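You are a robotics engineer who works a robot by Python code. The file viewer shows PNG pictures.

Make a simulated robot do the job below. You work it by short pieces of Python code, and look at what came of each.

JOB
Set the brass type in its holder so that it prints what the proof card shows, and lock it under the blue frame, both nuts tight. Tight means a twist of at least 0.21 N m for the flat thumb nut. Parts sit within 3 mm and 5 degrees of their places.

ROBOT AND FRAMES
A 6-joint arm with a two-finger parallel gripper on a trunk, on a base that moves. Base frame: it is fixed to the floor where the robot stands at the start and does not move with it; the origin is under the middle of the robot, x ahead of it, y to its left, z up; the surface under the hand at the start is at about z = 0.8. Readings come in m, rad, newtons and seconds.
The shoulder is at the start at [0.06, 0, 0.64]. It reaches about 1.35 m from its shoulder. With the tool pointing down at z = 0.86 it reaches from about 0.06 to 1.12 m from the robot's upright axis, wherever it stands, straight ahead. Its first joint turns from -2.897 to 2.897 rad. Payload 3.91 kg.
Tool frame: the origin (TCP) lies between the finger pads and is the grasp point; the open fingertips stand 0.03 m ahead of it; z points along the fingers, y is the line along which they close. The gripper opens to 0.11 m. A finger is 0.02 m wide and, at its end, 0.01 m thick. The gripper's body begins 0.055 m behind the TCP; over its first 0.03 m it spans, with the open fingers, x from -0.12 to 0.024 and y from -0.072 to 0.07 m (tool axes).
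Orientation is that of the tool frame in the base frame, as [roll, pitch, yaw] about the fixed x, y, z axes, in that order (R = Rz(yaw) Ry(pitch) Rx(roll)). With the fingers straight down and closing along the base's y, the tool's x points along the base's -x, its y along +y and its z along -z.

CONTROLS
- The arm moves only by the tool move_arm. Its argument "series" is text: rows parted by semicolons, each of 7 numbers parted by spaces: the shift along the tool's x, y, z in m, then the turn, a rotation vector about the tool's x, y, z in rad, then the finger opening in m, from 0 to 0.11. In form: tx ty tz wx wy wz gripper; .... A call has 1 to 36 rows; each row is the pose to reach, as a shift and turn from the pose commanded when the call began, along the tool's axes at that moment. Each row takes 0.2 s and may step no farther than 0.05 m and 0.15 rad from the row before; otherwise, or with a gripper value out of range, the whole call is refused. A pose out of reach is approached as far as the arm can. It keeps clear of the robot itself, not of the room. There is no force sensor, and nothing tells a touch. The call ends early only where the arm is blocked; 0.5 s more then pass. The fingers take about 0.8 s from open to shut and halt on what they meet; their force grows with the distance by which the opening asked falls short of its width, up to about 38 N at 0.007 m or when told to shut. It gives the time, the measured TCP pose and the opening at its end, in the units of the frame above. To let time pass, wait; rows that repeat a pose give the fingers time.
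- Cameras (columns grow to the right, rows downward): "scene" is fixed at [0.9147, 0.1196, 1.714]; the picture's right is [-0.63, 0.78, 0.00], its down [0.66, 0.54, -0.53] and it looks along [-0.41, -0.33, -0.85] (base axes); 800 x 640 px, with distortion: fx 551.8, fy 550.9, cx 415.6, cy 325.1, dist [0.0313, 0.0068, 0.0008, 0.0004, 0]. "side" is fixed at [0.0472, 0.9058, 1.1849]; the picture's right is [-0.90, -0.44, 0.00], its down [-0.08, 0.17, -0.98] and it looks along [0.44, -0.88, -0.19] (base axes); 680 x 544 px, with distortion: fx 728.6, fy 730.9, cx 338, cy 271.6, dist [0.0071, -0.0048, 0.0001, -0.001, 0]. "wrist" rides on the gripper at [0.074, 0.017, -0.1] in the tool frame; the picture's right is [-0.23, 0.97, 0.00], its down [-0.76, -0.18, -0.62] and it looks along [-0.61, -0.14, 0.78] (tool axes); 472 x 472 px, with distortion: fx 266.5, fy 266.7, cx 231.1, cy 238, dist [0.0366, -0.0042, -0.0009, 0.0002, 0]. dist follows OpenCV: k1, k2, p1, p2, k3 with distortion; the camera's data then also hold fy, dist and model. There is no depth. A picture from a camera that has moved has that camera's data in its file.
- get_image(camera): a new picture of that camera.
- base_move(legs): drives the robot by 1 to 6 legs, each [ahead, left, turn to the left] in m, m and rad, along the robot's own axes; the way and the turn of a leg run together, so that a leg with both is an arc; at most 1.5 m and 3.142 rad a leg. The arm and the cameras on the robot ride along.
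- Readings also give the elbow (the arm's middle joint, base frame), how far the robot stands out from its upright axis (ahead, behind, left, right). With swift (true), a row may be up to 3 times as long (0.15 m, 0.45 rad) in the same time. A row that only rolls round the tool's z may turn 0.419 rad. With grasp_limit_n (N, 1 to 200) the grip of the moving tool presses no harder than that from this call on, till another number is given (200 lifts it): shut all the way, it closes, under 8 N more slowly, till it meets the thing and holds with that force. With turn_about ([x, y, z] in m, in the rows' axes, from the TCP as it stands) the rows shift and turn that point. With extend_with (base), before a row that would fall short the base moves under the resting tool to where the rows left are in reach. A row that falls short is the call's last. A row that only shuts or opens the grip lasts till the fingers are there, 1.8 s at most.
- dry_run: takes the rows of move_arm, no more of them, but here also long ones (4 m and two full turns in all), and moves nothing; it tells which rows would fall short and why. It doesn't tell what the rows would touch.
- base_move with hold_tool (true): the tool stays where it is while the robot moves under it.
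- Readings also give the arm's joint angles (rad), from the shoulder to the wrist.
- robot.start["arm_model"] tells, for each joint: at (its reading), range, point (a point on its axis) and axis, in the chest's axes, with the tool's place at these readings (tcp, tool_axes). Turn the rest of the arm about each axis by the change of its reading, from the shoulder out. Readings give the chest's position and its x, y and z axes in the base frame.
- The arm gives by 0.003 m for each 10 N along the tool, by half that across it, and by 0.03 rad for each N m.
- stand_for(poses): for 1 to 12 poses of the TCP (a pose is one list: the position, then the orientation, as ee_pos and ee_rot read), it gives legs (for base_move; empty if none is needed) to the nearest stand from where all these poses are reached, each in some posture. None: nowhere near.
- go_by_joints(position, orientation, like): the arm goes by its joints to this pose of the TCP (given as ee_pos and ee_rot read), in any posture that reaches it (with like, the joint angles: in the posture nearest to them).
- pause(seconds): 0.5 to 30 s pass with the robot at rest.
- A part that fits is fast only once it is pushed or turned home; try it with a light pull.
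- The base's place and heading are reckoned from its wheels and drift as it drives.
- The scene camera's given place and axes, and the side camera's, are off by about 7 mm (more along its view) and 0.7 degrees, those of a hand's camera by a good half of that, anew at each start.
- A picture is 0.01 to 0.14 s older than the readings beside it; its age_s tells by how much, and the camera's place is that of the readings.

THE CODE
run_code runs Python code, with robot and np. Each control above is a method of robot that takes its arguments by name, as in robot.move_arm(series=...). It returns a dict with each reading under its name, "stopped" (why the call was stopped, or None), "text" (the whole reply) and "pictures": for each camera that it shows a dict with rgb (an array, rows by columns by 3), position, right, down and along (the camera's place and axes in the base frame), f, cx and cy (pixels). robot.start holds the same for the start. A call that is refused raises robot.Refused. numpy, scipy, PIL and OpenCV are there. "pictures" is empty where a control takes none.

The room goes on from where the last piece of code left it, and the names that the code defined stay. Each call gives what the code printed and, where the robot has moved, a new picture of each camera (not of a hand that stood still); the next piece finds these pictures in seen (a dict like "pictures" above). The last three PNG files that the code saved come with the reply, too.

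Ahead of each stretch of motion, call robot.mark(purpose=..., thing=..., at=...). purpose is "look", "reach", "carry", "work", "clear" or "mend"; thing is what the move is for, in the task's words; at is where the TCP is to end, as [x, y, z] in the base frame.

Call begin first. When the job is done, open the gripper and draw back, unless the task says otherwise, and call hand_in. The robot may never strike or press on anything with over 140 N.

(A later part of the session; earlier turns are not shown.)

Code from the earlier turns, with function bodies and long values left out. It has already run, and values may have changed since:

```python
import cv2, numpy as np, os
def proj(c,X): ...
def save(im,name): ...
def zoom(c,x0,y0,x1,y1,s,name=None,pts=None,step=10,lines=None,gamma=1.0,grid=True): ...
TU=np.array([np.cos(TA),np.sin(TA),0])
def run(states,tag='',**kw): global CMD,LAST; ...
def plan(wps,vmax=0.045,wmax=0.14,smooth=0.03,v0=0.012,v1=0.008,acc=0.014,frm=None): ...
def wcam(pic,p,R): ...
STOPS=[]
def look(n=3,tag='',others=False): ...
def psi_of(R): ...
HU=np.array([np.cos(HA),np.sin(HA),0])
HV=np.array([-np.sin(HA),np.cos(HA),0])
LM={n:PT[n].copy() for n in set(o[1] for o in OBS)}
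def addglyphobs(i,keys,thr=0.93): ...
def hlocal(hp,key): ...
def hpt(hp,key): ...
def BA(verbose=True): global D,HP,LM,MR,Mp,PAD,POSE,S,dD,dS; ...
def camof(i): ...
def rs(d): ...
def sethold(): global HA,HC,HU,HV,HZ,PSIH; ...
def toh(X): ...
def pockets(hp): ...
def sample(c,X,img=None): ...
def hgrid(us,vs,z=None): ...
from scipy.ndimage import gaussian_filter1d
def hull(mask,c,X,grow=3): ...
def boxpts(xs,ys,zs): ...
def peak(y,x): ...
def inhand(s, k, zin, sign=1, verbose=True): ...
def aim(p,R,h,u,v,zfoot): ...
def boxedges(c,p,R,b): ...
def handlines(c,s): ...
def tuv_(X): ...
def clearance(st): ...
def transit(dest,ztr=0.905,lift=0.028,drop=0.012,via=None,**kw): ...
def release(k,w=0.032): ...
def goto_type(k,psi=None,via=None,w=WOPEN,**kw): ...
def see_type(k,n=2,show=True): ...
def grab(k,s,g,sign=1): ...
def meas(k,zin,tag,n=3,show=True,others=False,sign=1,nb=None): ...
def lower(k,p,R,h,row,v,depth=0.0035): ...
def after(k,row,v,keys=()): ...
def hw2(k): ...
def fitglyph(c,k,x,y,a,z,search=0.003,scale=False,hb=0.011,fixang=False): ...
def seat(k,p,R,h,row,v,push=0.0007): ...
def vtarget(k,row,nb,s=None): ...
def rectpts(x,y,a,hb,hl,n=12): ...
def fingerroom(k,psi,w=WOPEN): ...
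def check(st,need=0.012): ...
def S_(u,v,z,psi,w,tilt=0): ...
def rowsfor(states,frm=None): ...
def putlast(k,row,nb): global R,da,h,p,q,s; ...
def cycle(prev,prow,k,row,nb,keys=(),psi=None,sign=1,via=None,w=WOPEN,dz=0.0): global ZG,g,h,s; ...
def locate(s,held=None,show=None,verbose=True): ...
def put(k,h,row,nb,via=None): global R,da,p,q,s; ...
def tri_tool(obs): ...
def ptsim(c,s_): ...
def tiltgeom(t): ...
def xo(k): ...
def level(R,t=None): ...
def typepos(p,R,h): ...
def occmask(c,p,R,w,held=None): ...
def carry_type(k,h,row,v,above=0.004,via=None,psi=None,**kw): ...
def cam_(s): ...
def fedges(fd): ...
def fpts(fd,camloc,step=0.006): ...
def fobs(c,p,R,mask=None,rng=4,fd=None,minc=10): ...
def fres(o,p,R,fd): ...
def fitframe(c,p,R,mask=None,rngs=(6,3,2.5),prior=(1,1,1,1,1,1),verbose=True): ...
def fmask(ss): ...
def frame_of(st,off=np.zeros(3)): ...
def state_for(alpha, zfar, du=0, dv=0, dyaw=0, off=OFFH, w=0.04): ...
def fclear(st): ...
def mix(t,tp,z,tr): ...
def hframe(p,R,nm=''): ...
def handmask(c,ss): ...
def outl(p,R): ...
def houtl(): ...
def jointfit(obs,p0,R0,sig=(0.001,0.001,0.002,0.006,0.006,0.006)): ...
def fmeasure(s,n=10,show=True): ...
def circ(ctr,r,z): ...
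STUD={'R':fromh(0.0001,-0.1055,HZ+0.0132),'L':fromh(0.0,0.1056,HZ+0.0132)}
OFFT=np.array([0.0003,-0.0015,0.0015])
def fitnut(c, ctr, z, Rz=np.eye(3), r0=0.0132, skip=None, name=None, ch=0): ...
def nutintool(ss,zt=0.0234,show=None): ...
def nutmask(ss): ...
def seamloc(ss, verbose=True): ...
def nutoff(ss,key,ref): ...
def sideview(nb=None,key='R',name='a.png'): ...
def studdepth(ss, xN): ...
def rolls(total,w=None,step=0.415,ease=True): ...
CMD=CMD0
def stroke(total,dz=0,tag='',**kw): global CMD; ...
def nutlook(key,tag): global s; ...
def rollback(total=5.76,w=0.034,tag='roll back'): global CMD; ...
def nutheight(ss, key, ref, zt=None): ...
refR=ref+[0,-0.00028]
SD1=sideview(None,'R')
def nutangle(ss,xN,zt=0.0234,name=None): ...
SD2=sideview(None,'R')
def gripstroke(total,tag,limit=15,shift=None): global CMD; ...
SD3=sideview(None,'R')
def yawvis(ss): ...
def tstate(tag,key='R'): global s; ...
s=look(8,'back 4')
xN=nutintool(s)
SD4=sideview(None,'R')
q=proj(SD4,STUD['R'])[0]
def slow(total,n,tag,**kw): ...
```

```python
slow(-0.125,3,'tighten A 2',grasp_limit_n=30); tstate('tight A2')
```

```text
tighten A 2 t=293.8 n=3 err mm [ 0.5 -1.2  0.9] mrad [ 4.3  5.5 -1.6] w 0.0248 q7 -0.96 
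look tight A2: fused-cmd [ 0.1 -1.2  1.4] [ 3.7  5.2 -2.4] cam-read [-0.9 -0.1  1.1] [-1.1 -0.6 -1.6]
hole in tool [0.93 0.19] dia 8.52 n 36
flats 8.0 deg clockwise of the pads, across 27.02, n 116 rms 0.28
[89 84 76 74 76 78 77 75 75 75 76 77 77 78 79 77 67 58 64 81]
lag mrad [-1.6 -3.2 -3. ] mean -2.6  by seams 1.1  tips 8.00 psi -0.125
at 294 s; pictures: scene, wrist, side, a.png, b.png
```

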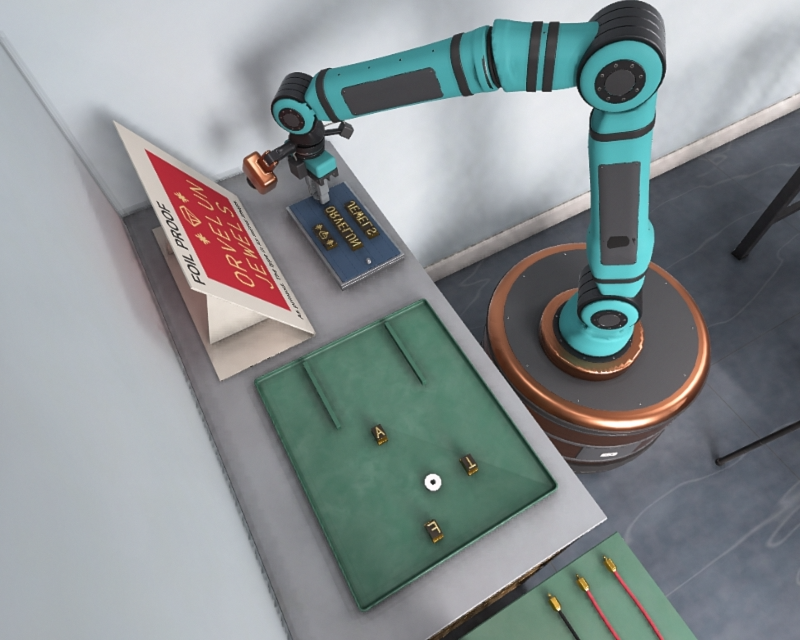

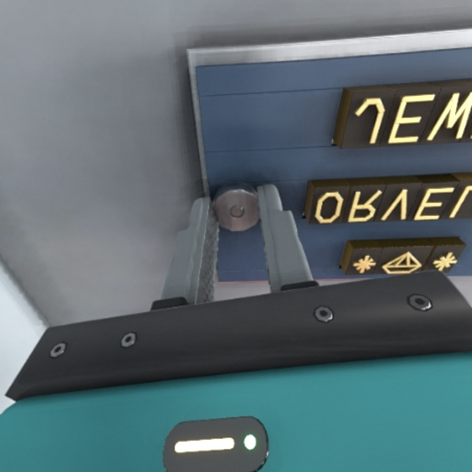

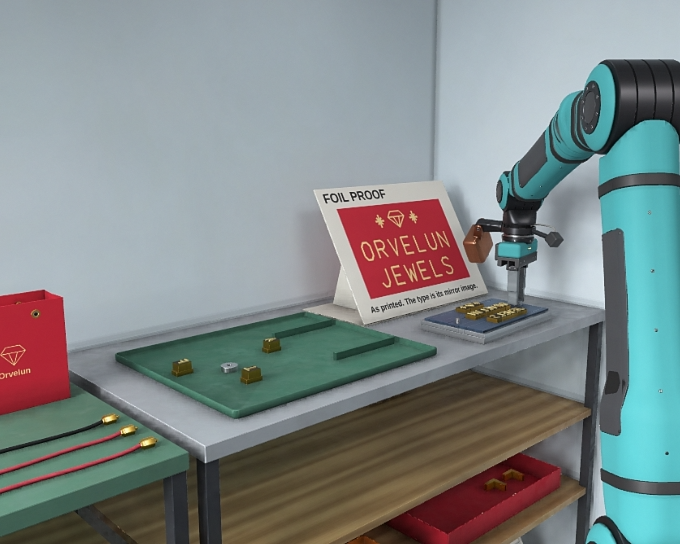

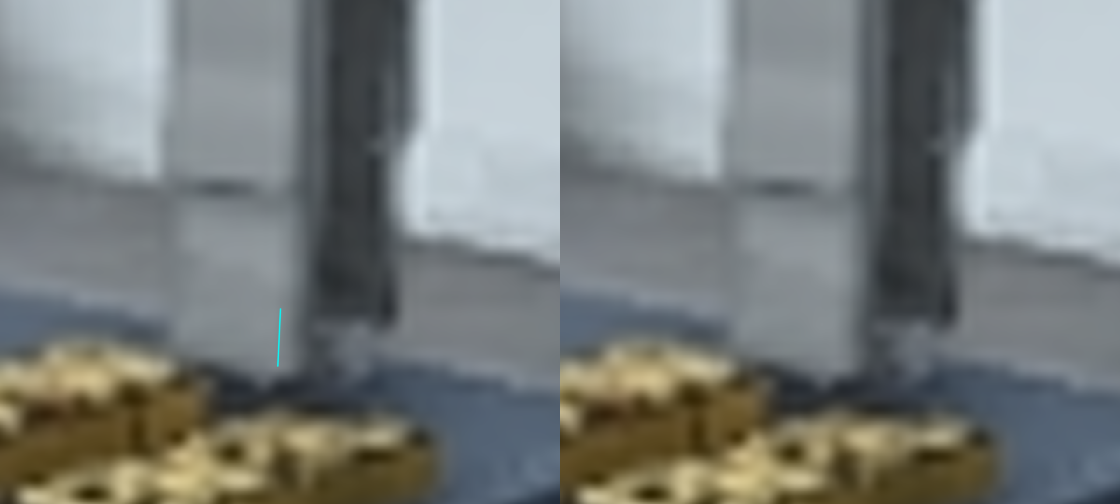

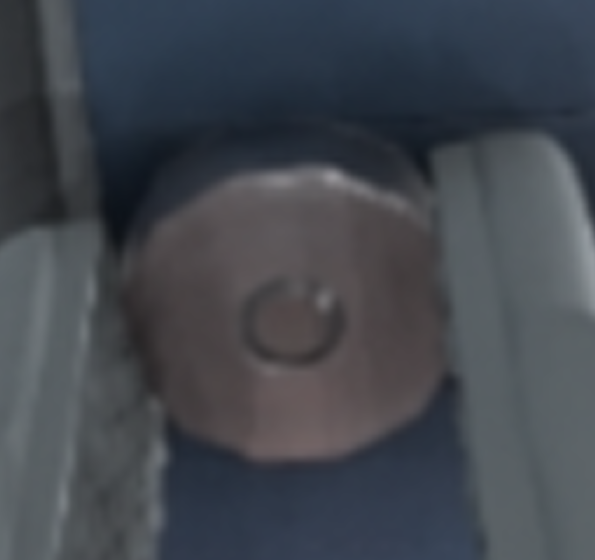

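```python
slow(-0.07,2,'tighten A 3'); tstate('tight A3')
```

```text
tighten A 3 t=294.5 n=2 err mm [ 0.4 -1.2  0.9] mrad [2.1 2.6 1.4] w 0.0248 q7 -0.89 
look tight A3: fused-cmd [-0.2 -1.2  0.8] [3.  2.1 0.2] cam-read [-1.3 -0.  -0.1] [ 1.7 -1.1 -2.3]
hole in tool [1.01 0.2 ] dia 8.54 n 36
flats 7.0 deg clockwise of the pads, across 27.04, n 116 rms 0.35
[90 86 80 78 80 83 83 81 81 82 82 82 83 84 85 83 74 65 70 85]
lag mrad [ 1.4 -0.9  1. ] mean 0.5  by seams 3.6  tips 7.41 psi -0.195
at 294 s; pictures: scene, wrist, side, a.png, b.png
```

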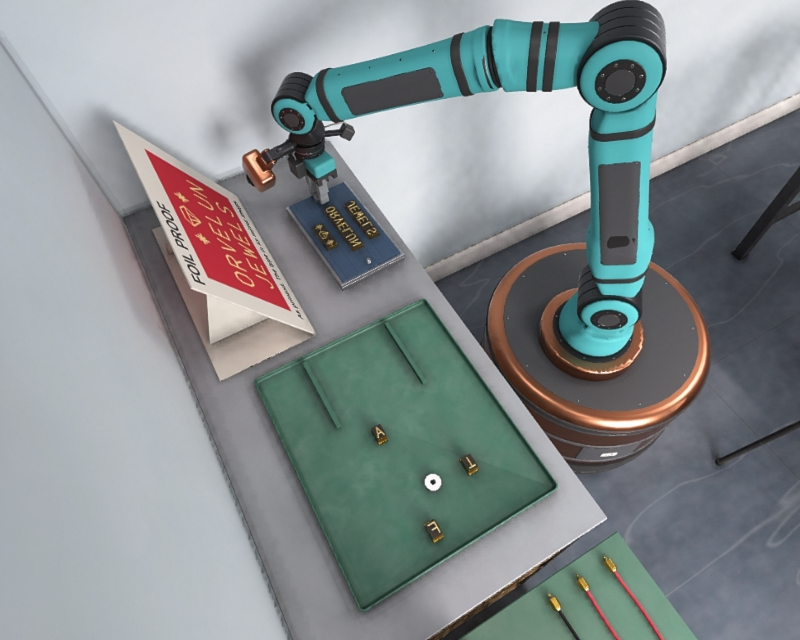

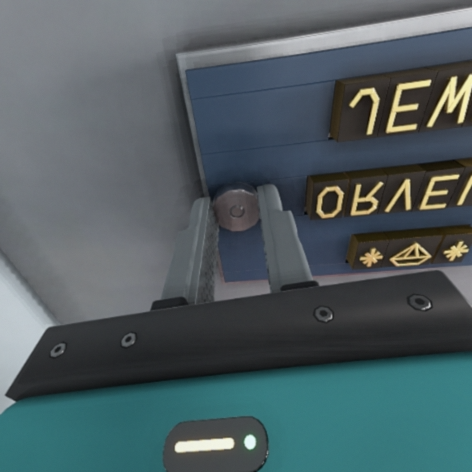

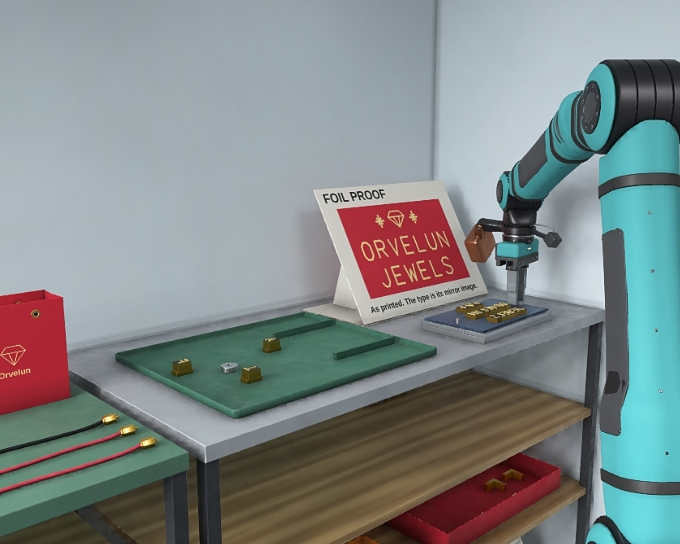

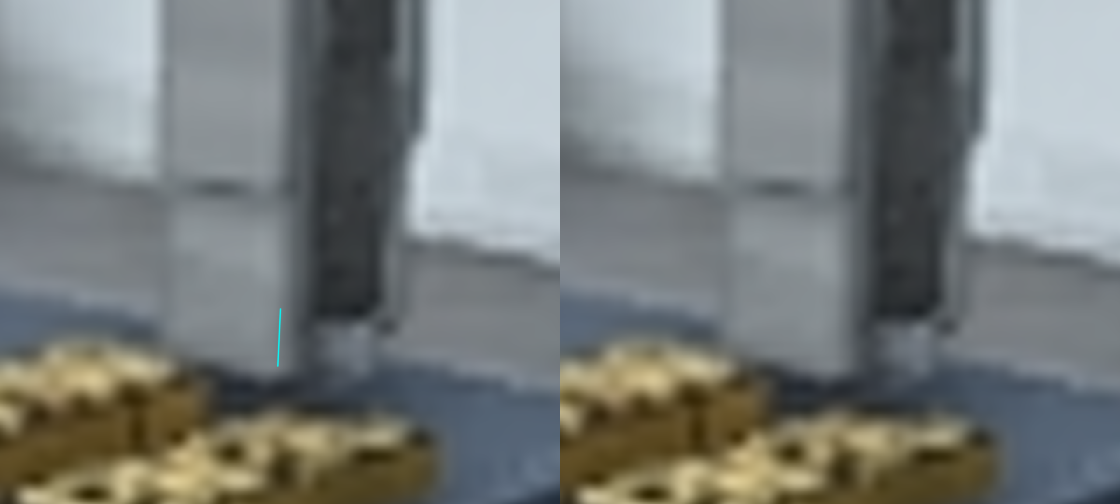

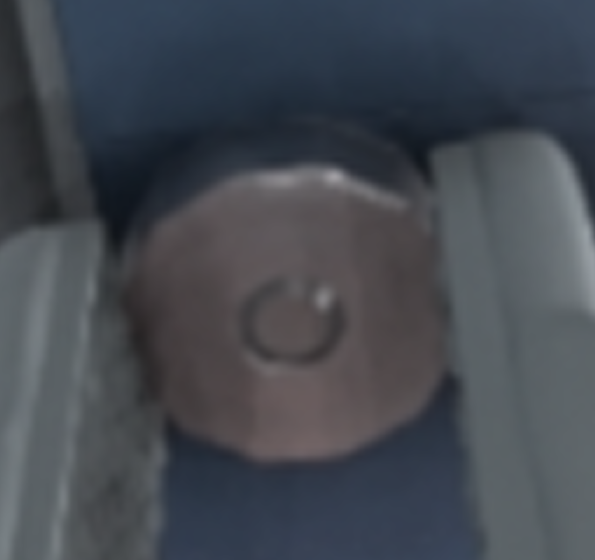

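```python
slow(-0.20,4,'tighten A 4',grasp_limit_n=200); tstate('tight A4')
```

```text
tighten A 4 t=295.7 n=4 err mm [ 0.4 -1.2  0.9] mrad [1.7 2.5 1.4] w 0.025 q7 -0.69 
look tight A4: fused-cmd [ 0.7 -1.8  0.5] [2.4 2.5 1. ] cam-read [ 0.5 -1.1 -0.8] [ 1.5 -0.  -0.9]
hole in tool [0.98 0.15] dia 8.55 n 36
flats 7.9 deg clockwise of the pads, across 27.14, n 116 rms 0.27
[90 87 80 78 80 81 79 77 77 78 79 79 79 80 80 79 71 65 73 86]
lag mrad [1.4 0.5 2. ] mean 1.3  by seams 2.6  tips 7.07 psi -0.395
at 296 s; pictures: scene, wrist, side, a.png, b.png
```

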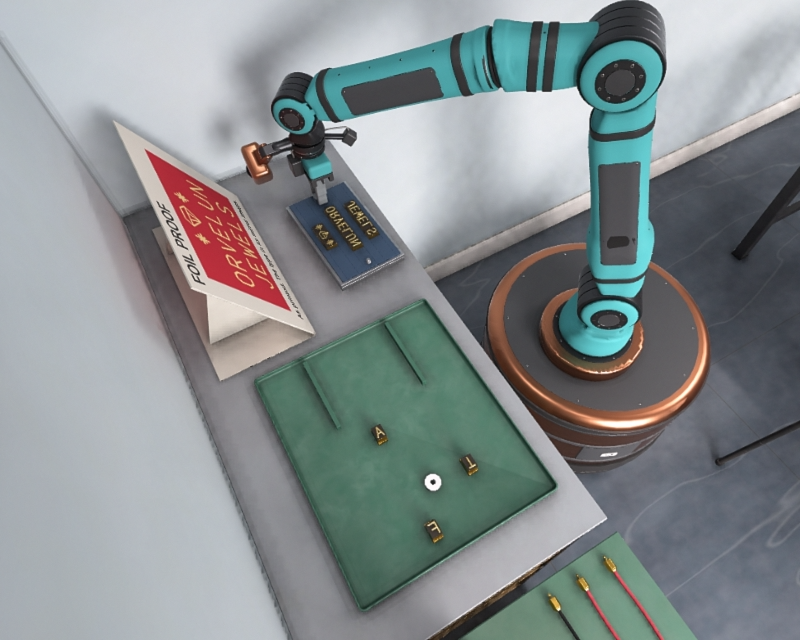

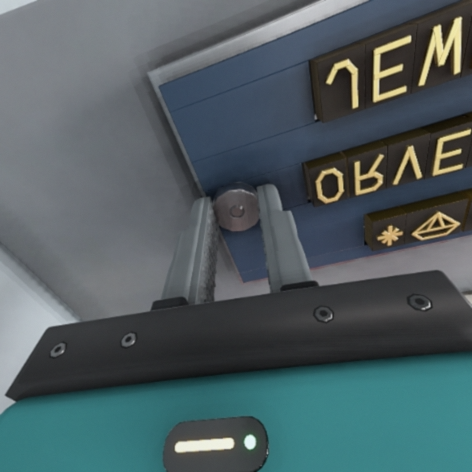

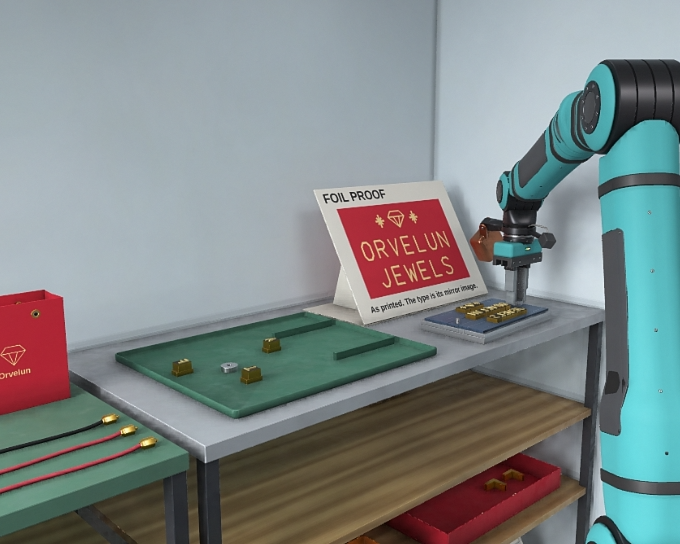

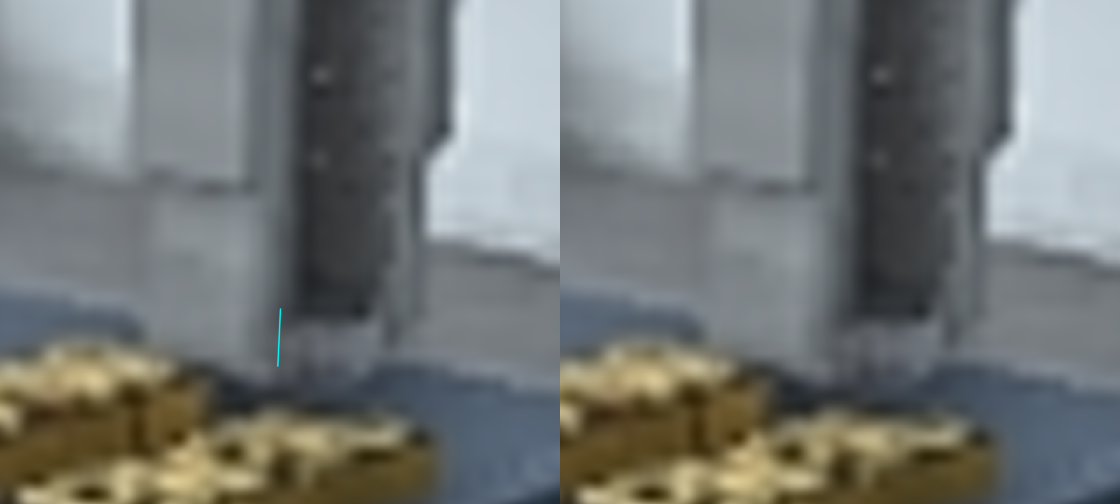

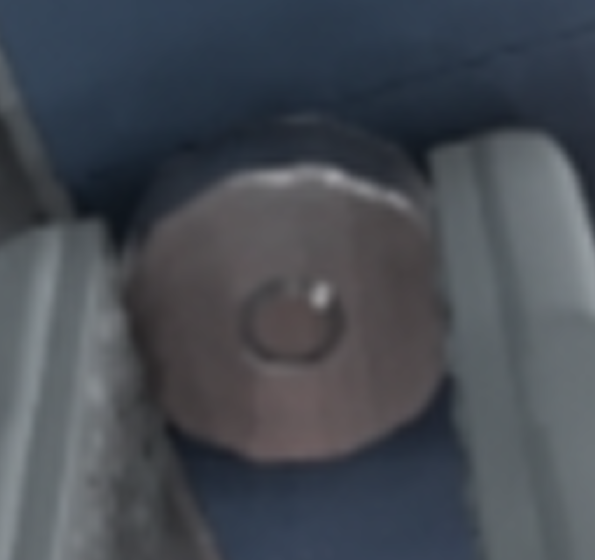

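```python
slow(-0.40,5,'tighten A 5'); tstate('tight A5')
```

```text
tighten A 5 t=297.1 n=5 err mm [ 0.4 -1.3  0.8] mrad [ 5.4  0.2 -0.6] w 0.0249 q7 -0.29 
look tight A5: fused-cmd [-0.3 -1.5  0.8] [ 5.9  0.3 -1. ] cam-read [-1.5 -0.3  0.1] [ 1.   0.1 -0.8]
hole in tool [0.95 0.11] dia 8.58 n 36
flats 8.1 deg clockwise of the pads, across 27.15, n 116 rms 0.27
[104  99  93  91  94  96  96  96  96  97  96  96  95  96  96  95  84  74
  82  99]
lag mrad [-0.6 -1.4 -0. ] mean -0.7  by seams 1.9  tips 7.41 psi -0.795
at 297 s; pictures: scene, wrist, side, a.png, b.png
```

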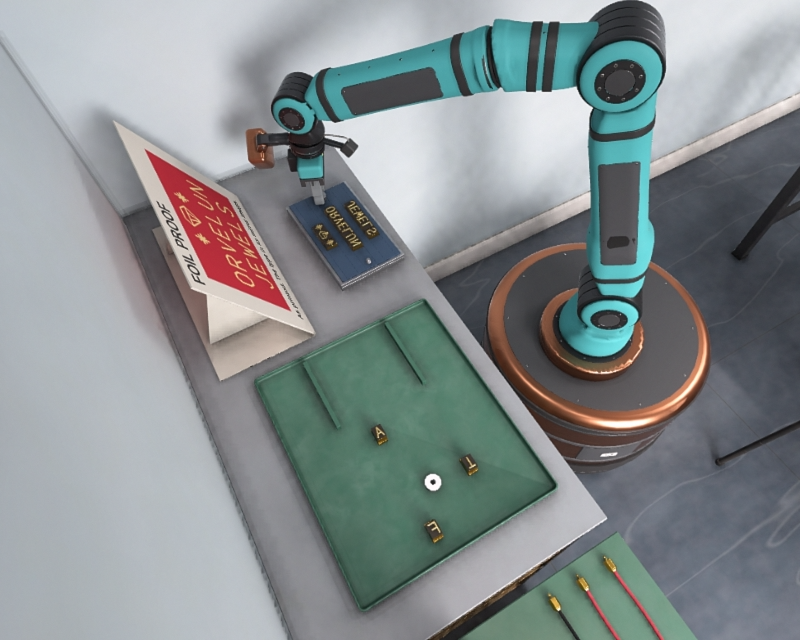

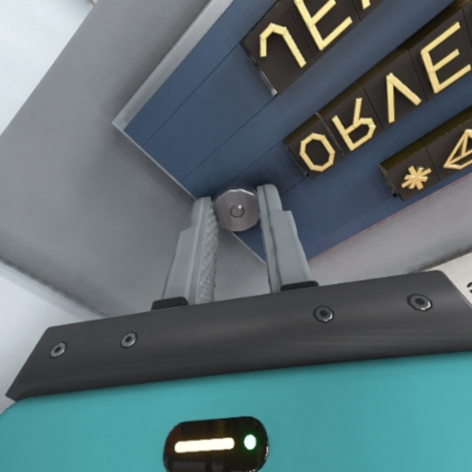

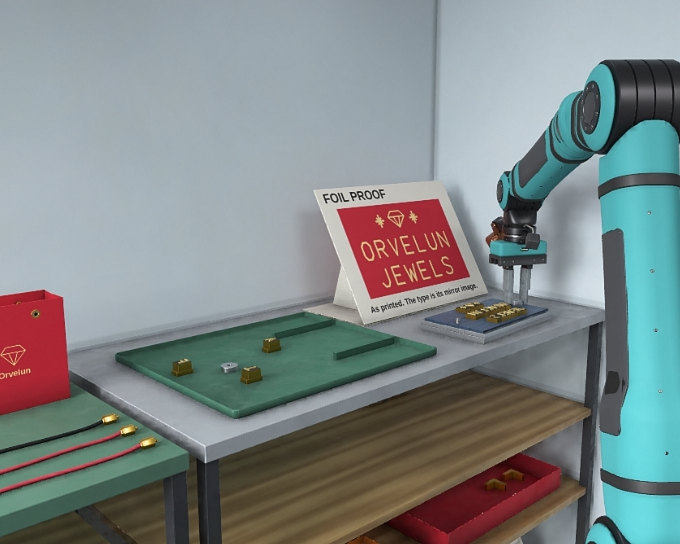

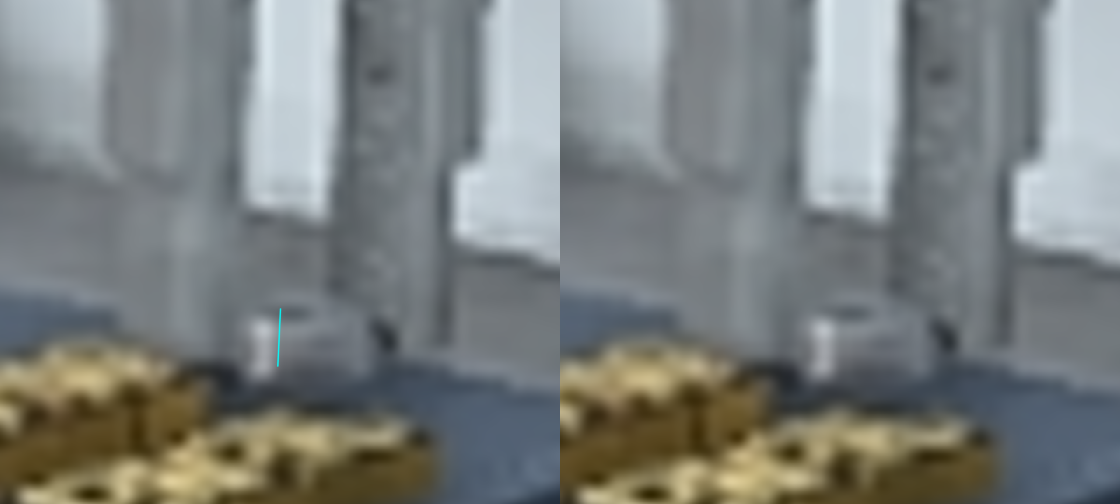

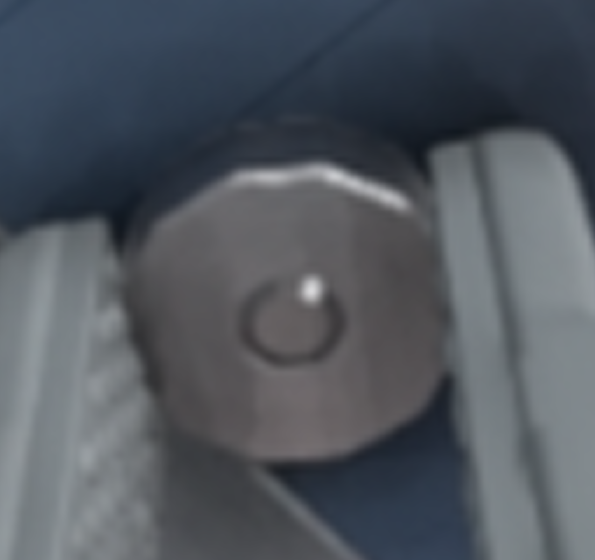

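```python
def thick(ss,ztool):
    c=wcam(ss['w'],np.zeros(3),np.eye(3)); xh=nutintool(ss,zt=ztool); g=c['rgb'].astype(np.float32).mean(2); hs=np.arange(-0.003,0.013,0.0001)
    an=nutangle(ss,xh,zt=ztool); out=[]
    for a in np.radians(np.arange(-20,41,5.)):
        r=0.0133/np.cos((a-an+np.pi/12)%(np.pi/6)-np.pi/12); X=np.array([[xh[0]+r*np.cos(a),xh[1]+r*np.sin(a),ztool+h] for h in hs])
        out.append(sample(c,X[None],g)[0])
    y=np.mean(out,0); d=gaussian_filter1d(y,2,order=1)
    print([(round(hs[i]*1e3,1),round(float(d[i]),2)) for i in range(1,len(d)-1) if d[i]<d[i-1] and d[i]<d[i+1] and d[i]<-0.2])
for tag,zt in(('back 1',0.0219),('back 3',0.0237),('back 4',0.025),('at nutA',0.0234),('hover nutA',0.041)):
    print(tag); thick([x for x in STOPS if x['tag']==tag][0],zt)
```

```text
back 1
hole in tool [-0.78 -0.1 ] dia 8.48 n 36
flats 7.0 deg clockwise of the pads, across 26.66, n 180 rms 0.30
[(np.float64(-0.5), -2.86), (np.float64(3.9), -0.37), (np.float64(9.5), -1.64)]
back 3
hole in tool [-0.05 -0.33] dia 8.56 n 36
flats 7.4 deg clockwise of the pads, across 26.74, n 180 rms 0.21
[(np.float64(-0.3), -2.59), (np.float64(4.0), -0.24), (np.float64(5.1), -0.24), (np.float64(6.1), -0.2), (np.float64(9.2), -1.09)]
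back 4
hole in tool [-0.11 -0.98] dia 8.63 n 36
flats -7.4 deg clockwise of the pads, across 26.79, n 180 rms 0.12
[(np.float64(-0.0), -2.68), (np.float64(4.7), -0.31), (np.float64(7.0), -0.26), (np.float64(9.4), -0.77)]
at nutA
hole in tool [-0.01  0.32] dia 8.51 n 36
flats 1.4 deg clockwise of the pads, across 26.60, n 180 rms 0.20
[(np.float64(0.2), -5.57), (np.float64(4.7), -0.23)]
hover nutA
hole in tool [-0.15 -2.22] dia 8.47 n 36
flats 7.5 deg clockwise of the pads, across 26.86, n 180 rms 0.23
[(np.float64(0.8), -3.96), (np.float64(6.4), -0.24)]
at 297 s; pictures: none, as the robot has not moved
```

```python
slow(-0.92,4,'tighten A 6',grasp_limit_n=22); tstate('tight A6')
```

```text
tighten A 6 t=298.4 n=4 err mm [-0.7 -1.7  0.5] mrad [ 3.1  0.2 12.4] w 0.0255 q7 0.62 
look tight A6: fused-cmd [-1.3 -1.6  0.2] [ 3.7  1.  12.8] cam-read [-1.2  0.2 -0.6] [1.2 1.7 0.7]
hole in tool [1.68 0.02] dia 8.51 n 36
flats 4.1 deg clockwise of the pads, across 27.05, n 108 rms 0.17
[107 125 161 185 195 178 126  95  87  92  92  92  93  93  94  93  84  77
  93 122]
lag mrad [12.4 13.1 13. ] mean 12.8  by seams 16.8  tips 6.79 psi -1.715
at 298 s; pictures: scene, wrist, side, a.png, b.png
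```

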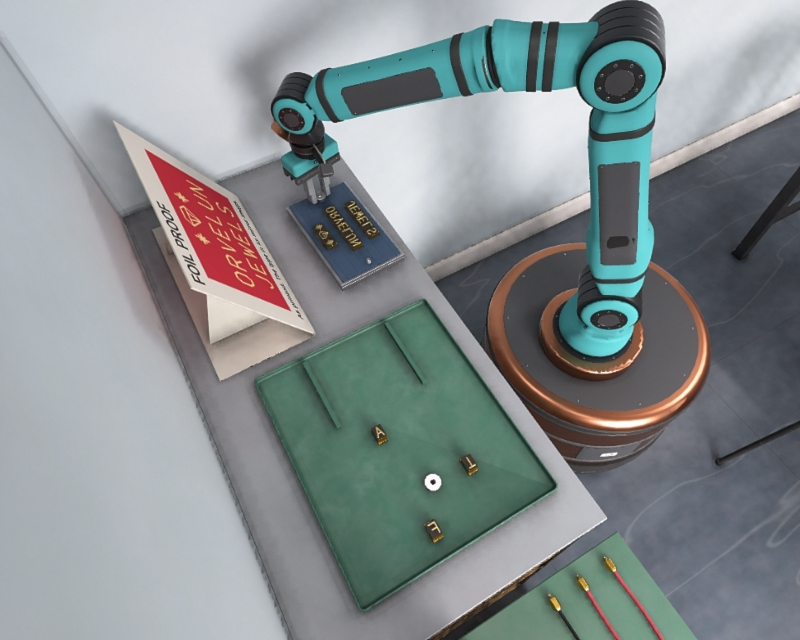

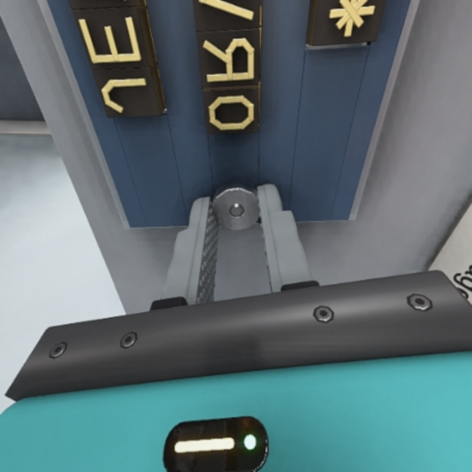

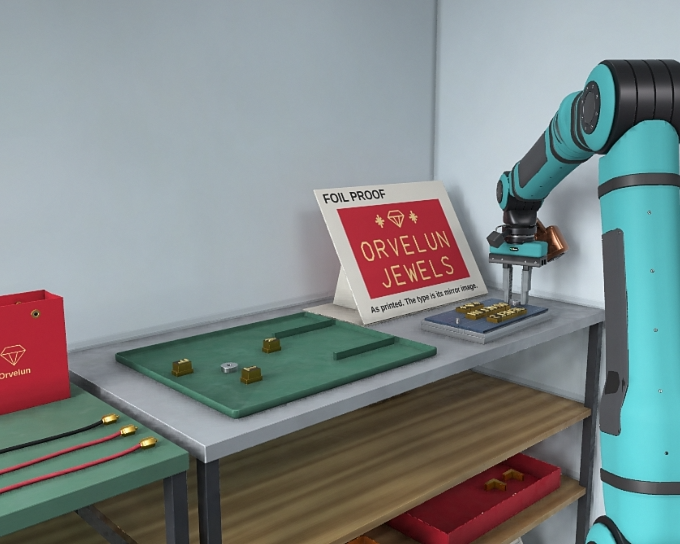

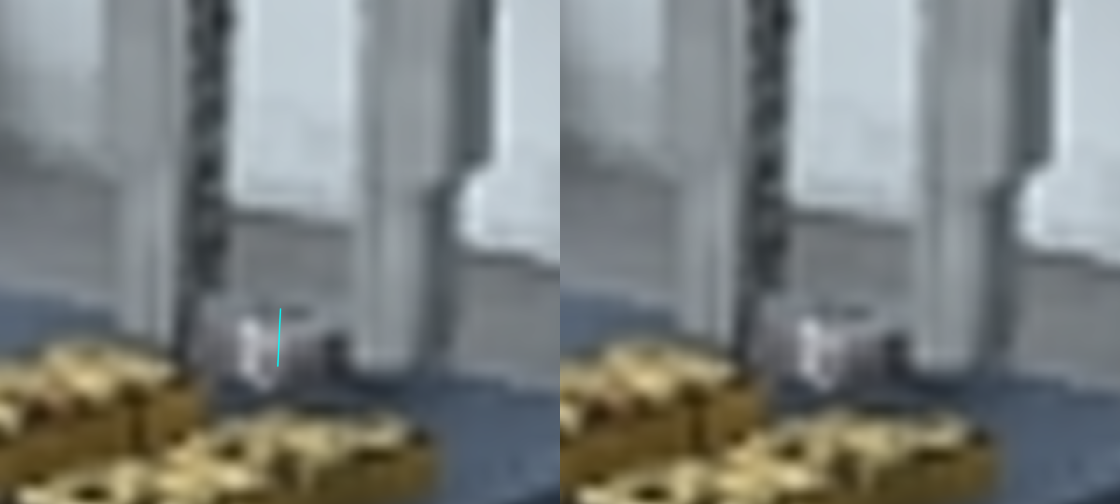

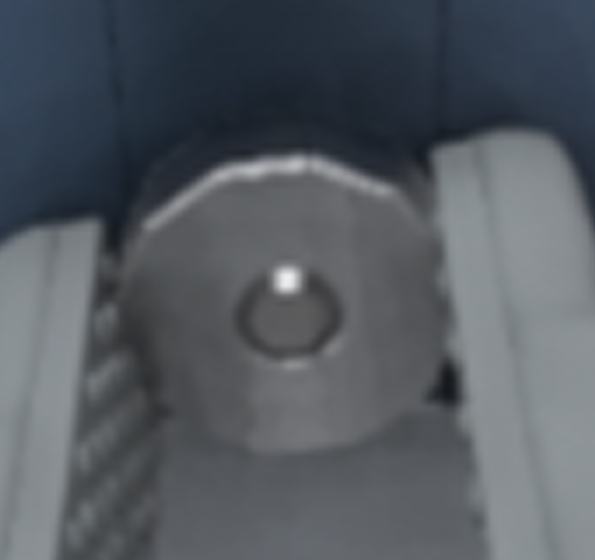

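```python
slow(-0.03,1,'tighten A 7',grasp_limit_n=28); tstate('tight A7')
```

```text
tighten A 7 t=298.9 n=1 err mm [-0.7 -1.3  0.5] mrad [ 0.4  2.6 14.4] w 0.0255 q7 0.65 
look tight A7: fused-cmd [-0.4 -1.   0.2] [ 1.8  2.7 13.2] cam-read [ 0.6  0.5 -0.6] [ 2.7  0.3 -2.4]
hole in tool [1.27 0.07] dia 8.41 n 36
flats 2.2 deg clockwise of the pads, across 27.07, n 111 rms 0.23
[107 128 165 194 196 169 126  96  91  91  92  92  93  94  95  92  84  75
  95 127]
lag mrad [14.4 12.  13. ] mean 13.1  by seams 16.5  tips 6.75 psi -1.745
at 299 s; pictures: scene, wrist, side, a.png, b.png
```

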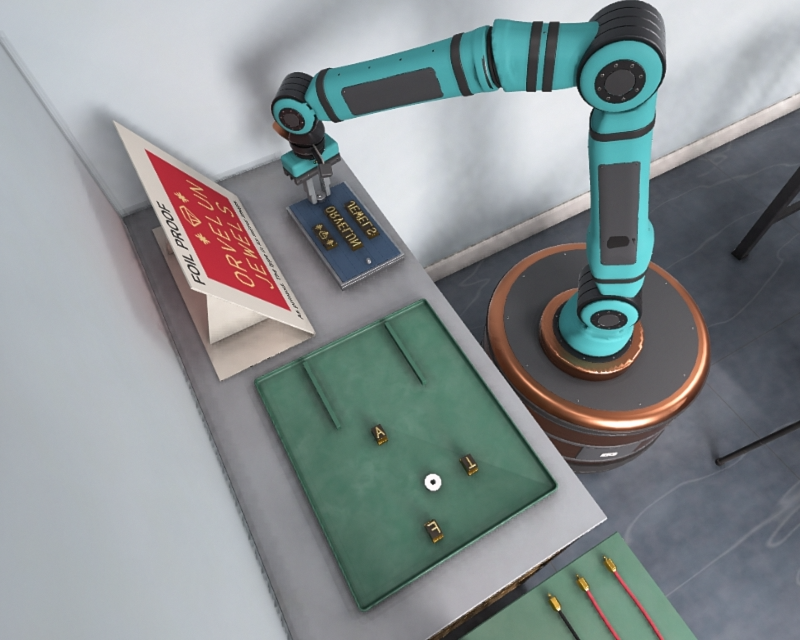

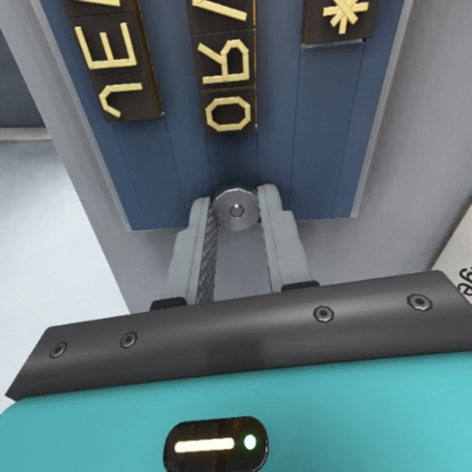

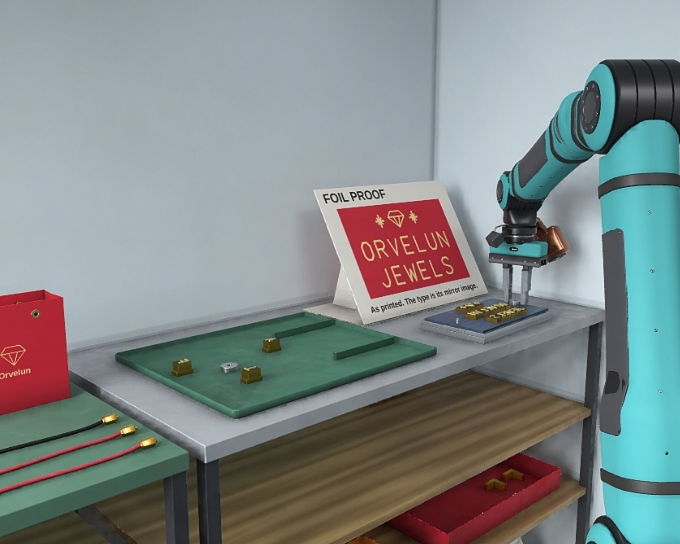

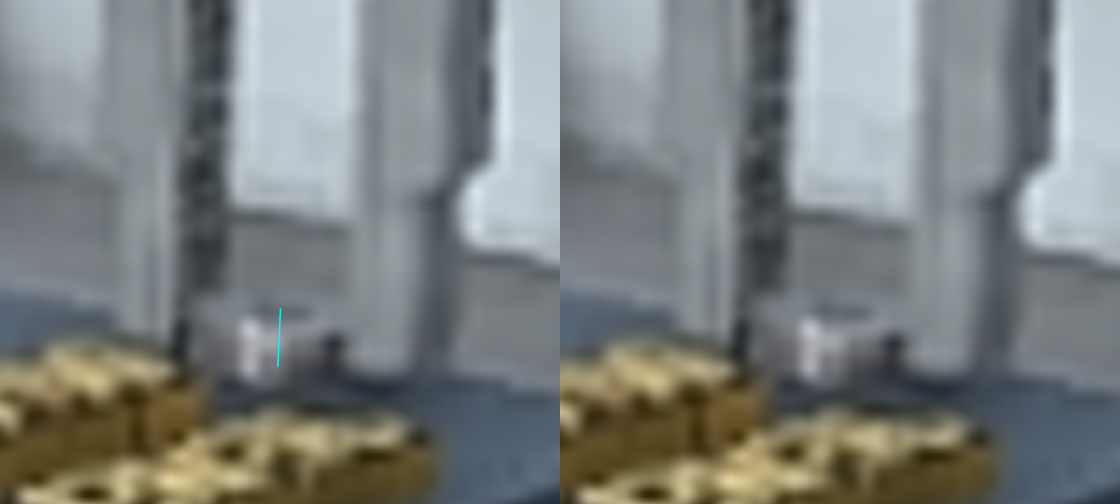

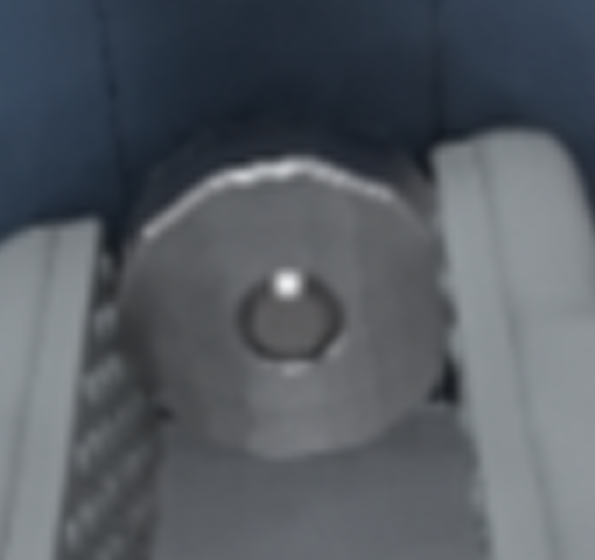

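```python
nB=LM['nutB']; hB=np.r_[nB[0]-OFFT[0],nB[1]-OFFT[1],nB[2]+0.030+0.010-OFFT[2],0.95,0,0,0.040]
o_=CMD.copy(); o_[6]=0.036
a=o_.copy(); a[2]+=0.028; a[6]=0.04
def way(t,z,psi,du=0):
    q=a+(hB-a)*t; q[2]=z; q[3]=psi; q[:2]+=du*TU[:2]; return q
e=hB.copy(); e[2]+=0.012
st=[o_]+plan([a,way(0.10,0.905,-1.35,-0.015),way(0.5,0.905,-0.2,-0.04),way(0.94,0.89,0.85),e,hB],frm=o_,wmax=0.145); check(st)
robot.mark(purpose='clear',thing='thumb nut',at=[float(x) for x in a[:3]])
run(st[:1],'release nutA'); print(LAST['joint angles'])
robot.mark(purpose='reach',thing='second thumb nut',at=[float(x) for x in hB[:3]])
run(st[1:],'to nutB')
s=look(5,'hover nutB',others=True); c=cam_(s)
C_,ap,an=fitnut(c,nB,nB[2],name='a.png'); dpsi=(an-psi_of(s['R']))%(np.pi/6); print(np.degrees(dpsi),((C_-s['p'])*1e3).round(2))
save(np.vstack([zoom(s['D'],415,275,555,345,7,grid=False),zoom(s['S'],270,165,410,295,7,grid=False)]),'b.png')
```

```text
rows 24, least clearance 53 mm (cop-right wall); every row is in reach
release nutA t=299.5 n=1 err mm [-0.2  0.2  1.5] mrad [2.8 4.2 5.4] w 0.0355 q7 0.66 
[1.084, 0.176, 0.0, 1.756, 0.0, 1.21, 0.656]
to nutB t=304.6 n=23 err mm [-2.5  0.2  1.2] mrad [-3.4  0.5 -1.4] w 0.0393 q7 -0.97 
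look hover nutB: fused-cmd [-1.6  0.2  0.6] [-4.3  0.9 -3.2] cam-read [ 1.8  0.2 -1.1] [-2.   0.9 -3.7]
nut n 90 rms 0.16 centre [ 0.70812 -0.02218  0.81284] across flats 26.74 flat at 9.5 deg
15.265237131566526 [  1.62  -1.97 -39.09]
at 305 s; pictures: scene, wrist, side, a.png, b.png
```

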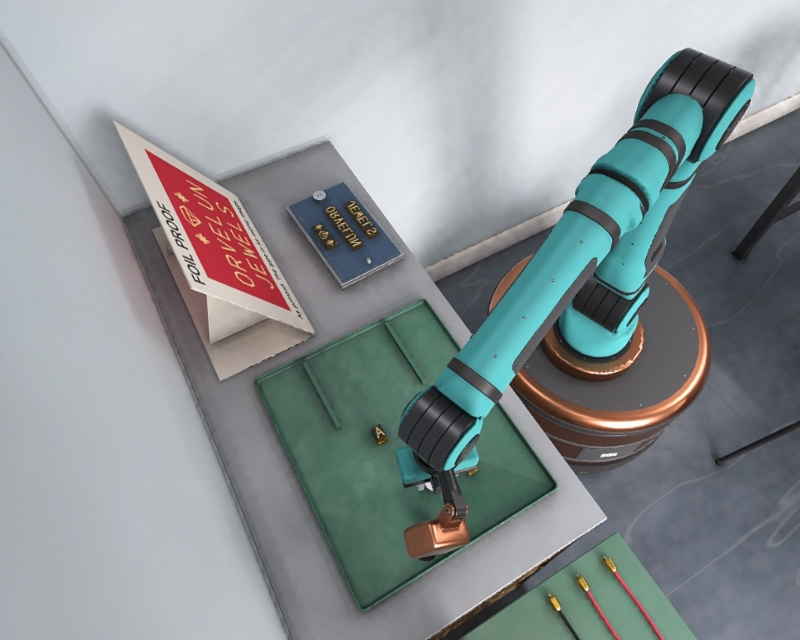

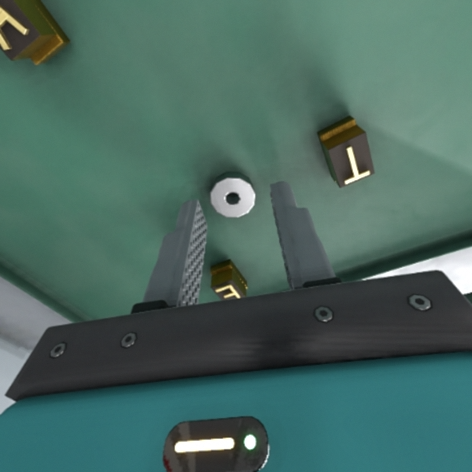

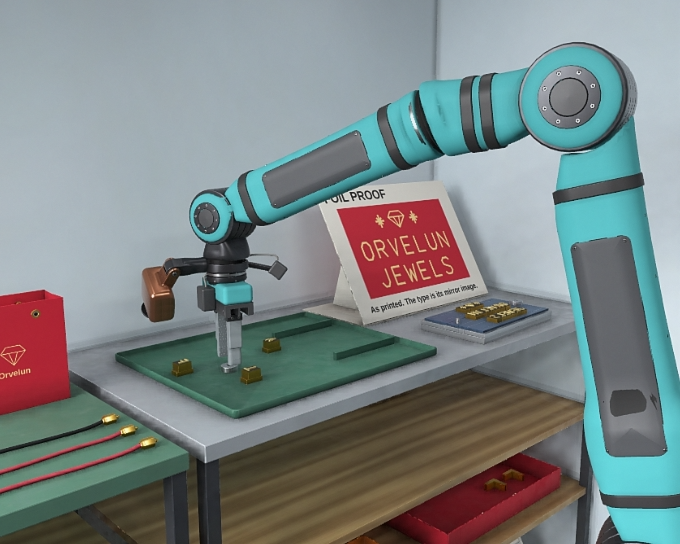

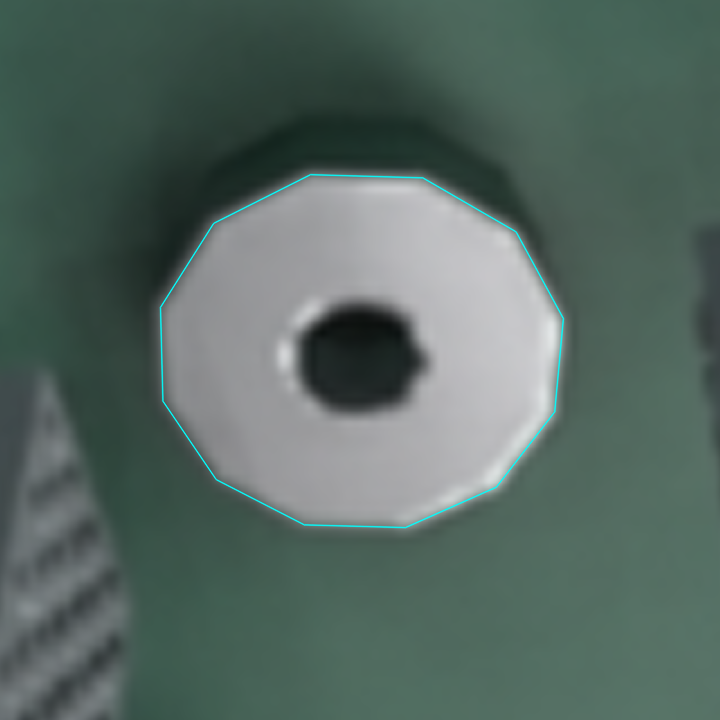

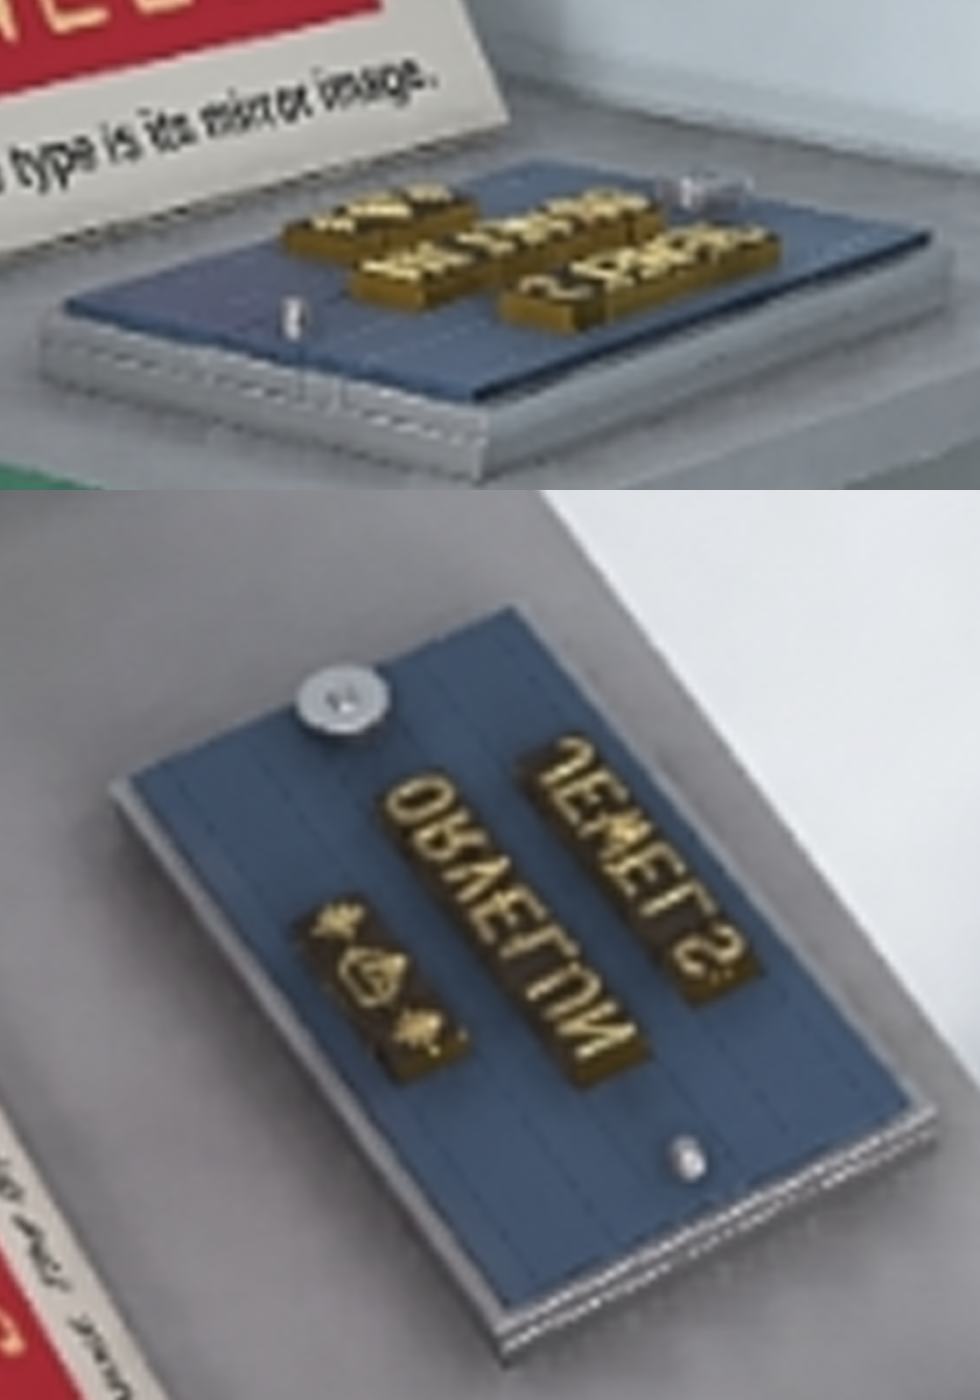

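```python
g=CMD.copy(); g[:2]+=(C_-s['p'])[:2]*0.8; g[2]=0.8366-0.0012; g[3]+=dpsi+np.radians(7.5); g[6]=0.034
m=g.copy(); m[2]+=0.008; m[6]=0.036; m[3]-=0.03
st=plan([m,g],vmax=0.008,wmax=0.13,smooth=0.003,v0=0.005,v1=0.003,acc=0.003); check(st)
run(st,'down to nutB')
s=look(4,'at nutB'); c=cam_(s)
C2,ap,an=fitnut(c,C_,nB[2],name='a.png',skip=lambda a:abs(np.sin(a-CMD[3]))>0.9)
print('nut in tool',(s['R'].T@(C2-s['p'])*1e3).round(2),'angle off',np.degrees((an-psi_of(s['R'])+np.pi/12)%(np.pi/6)-np.pi/12))
```

```text
rows 5, least clearance 187 mm (cop-back wall); every row is in reach
down to nutB t=306.2 n=5 err mm [ 1.5 -1.2  1.1] mrad [-2.3 -1.1  1.3] w 0.0338 q7 -1.38 
look at nutB: fused-cmd [ 1.1 -1.1  1.5] [-2.9 -0.1  1.7] cam-read [-0.8  0.1  0.8] [-1.2  2.   0.9]
nut n 64 rms 0.15 centre [ 0.70988 -0.02259  0.81284] across flats 26.61 flat at 9.9 deg
nut in tool [-0.48  0.73 24.07] angle off -7.439858134156276
at 306 s; pictures: scene, wrist, side, a.png
```

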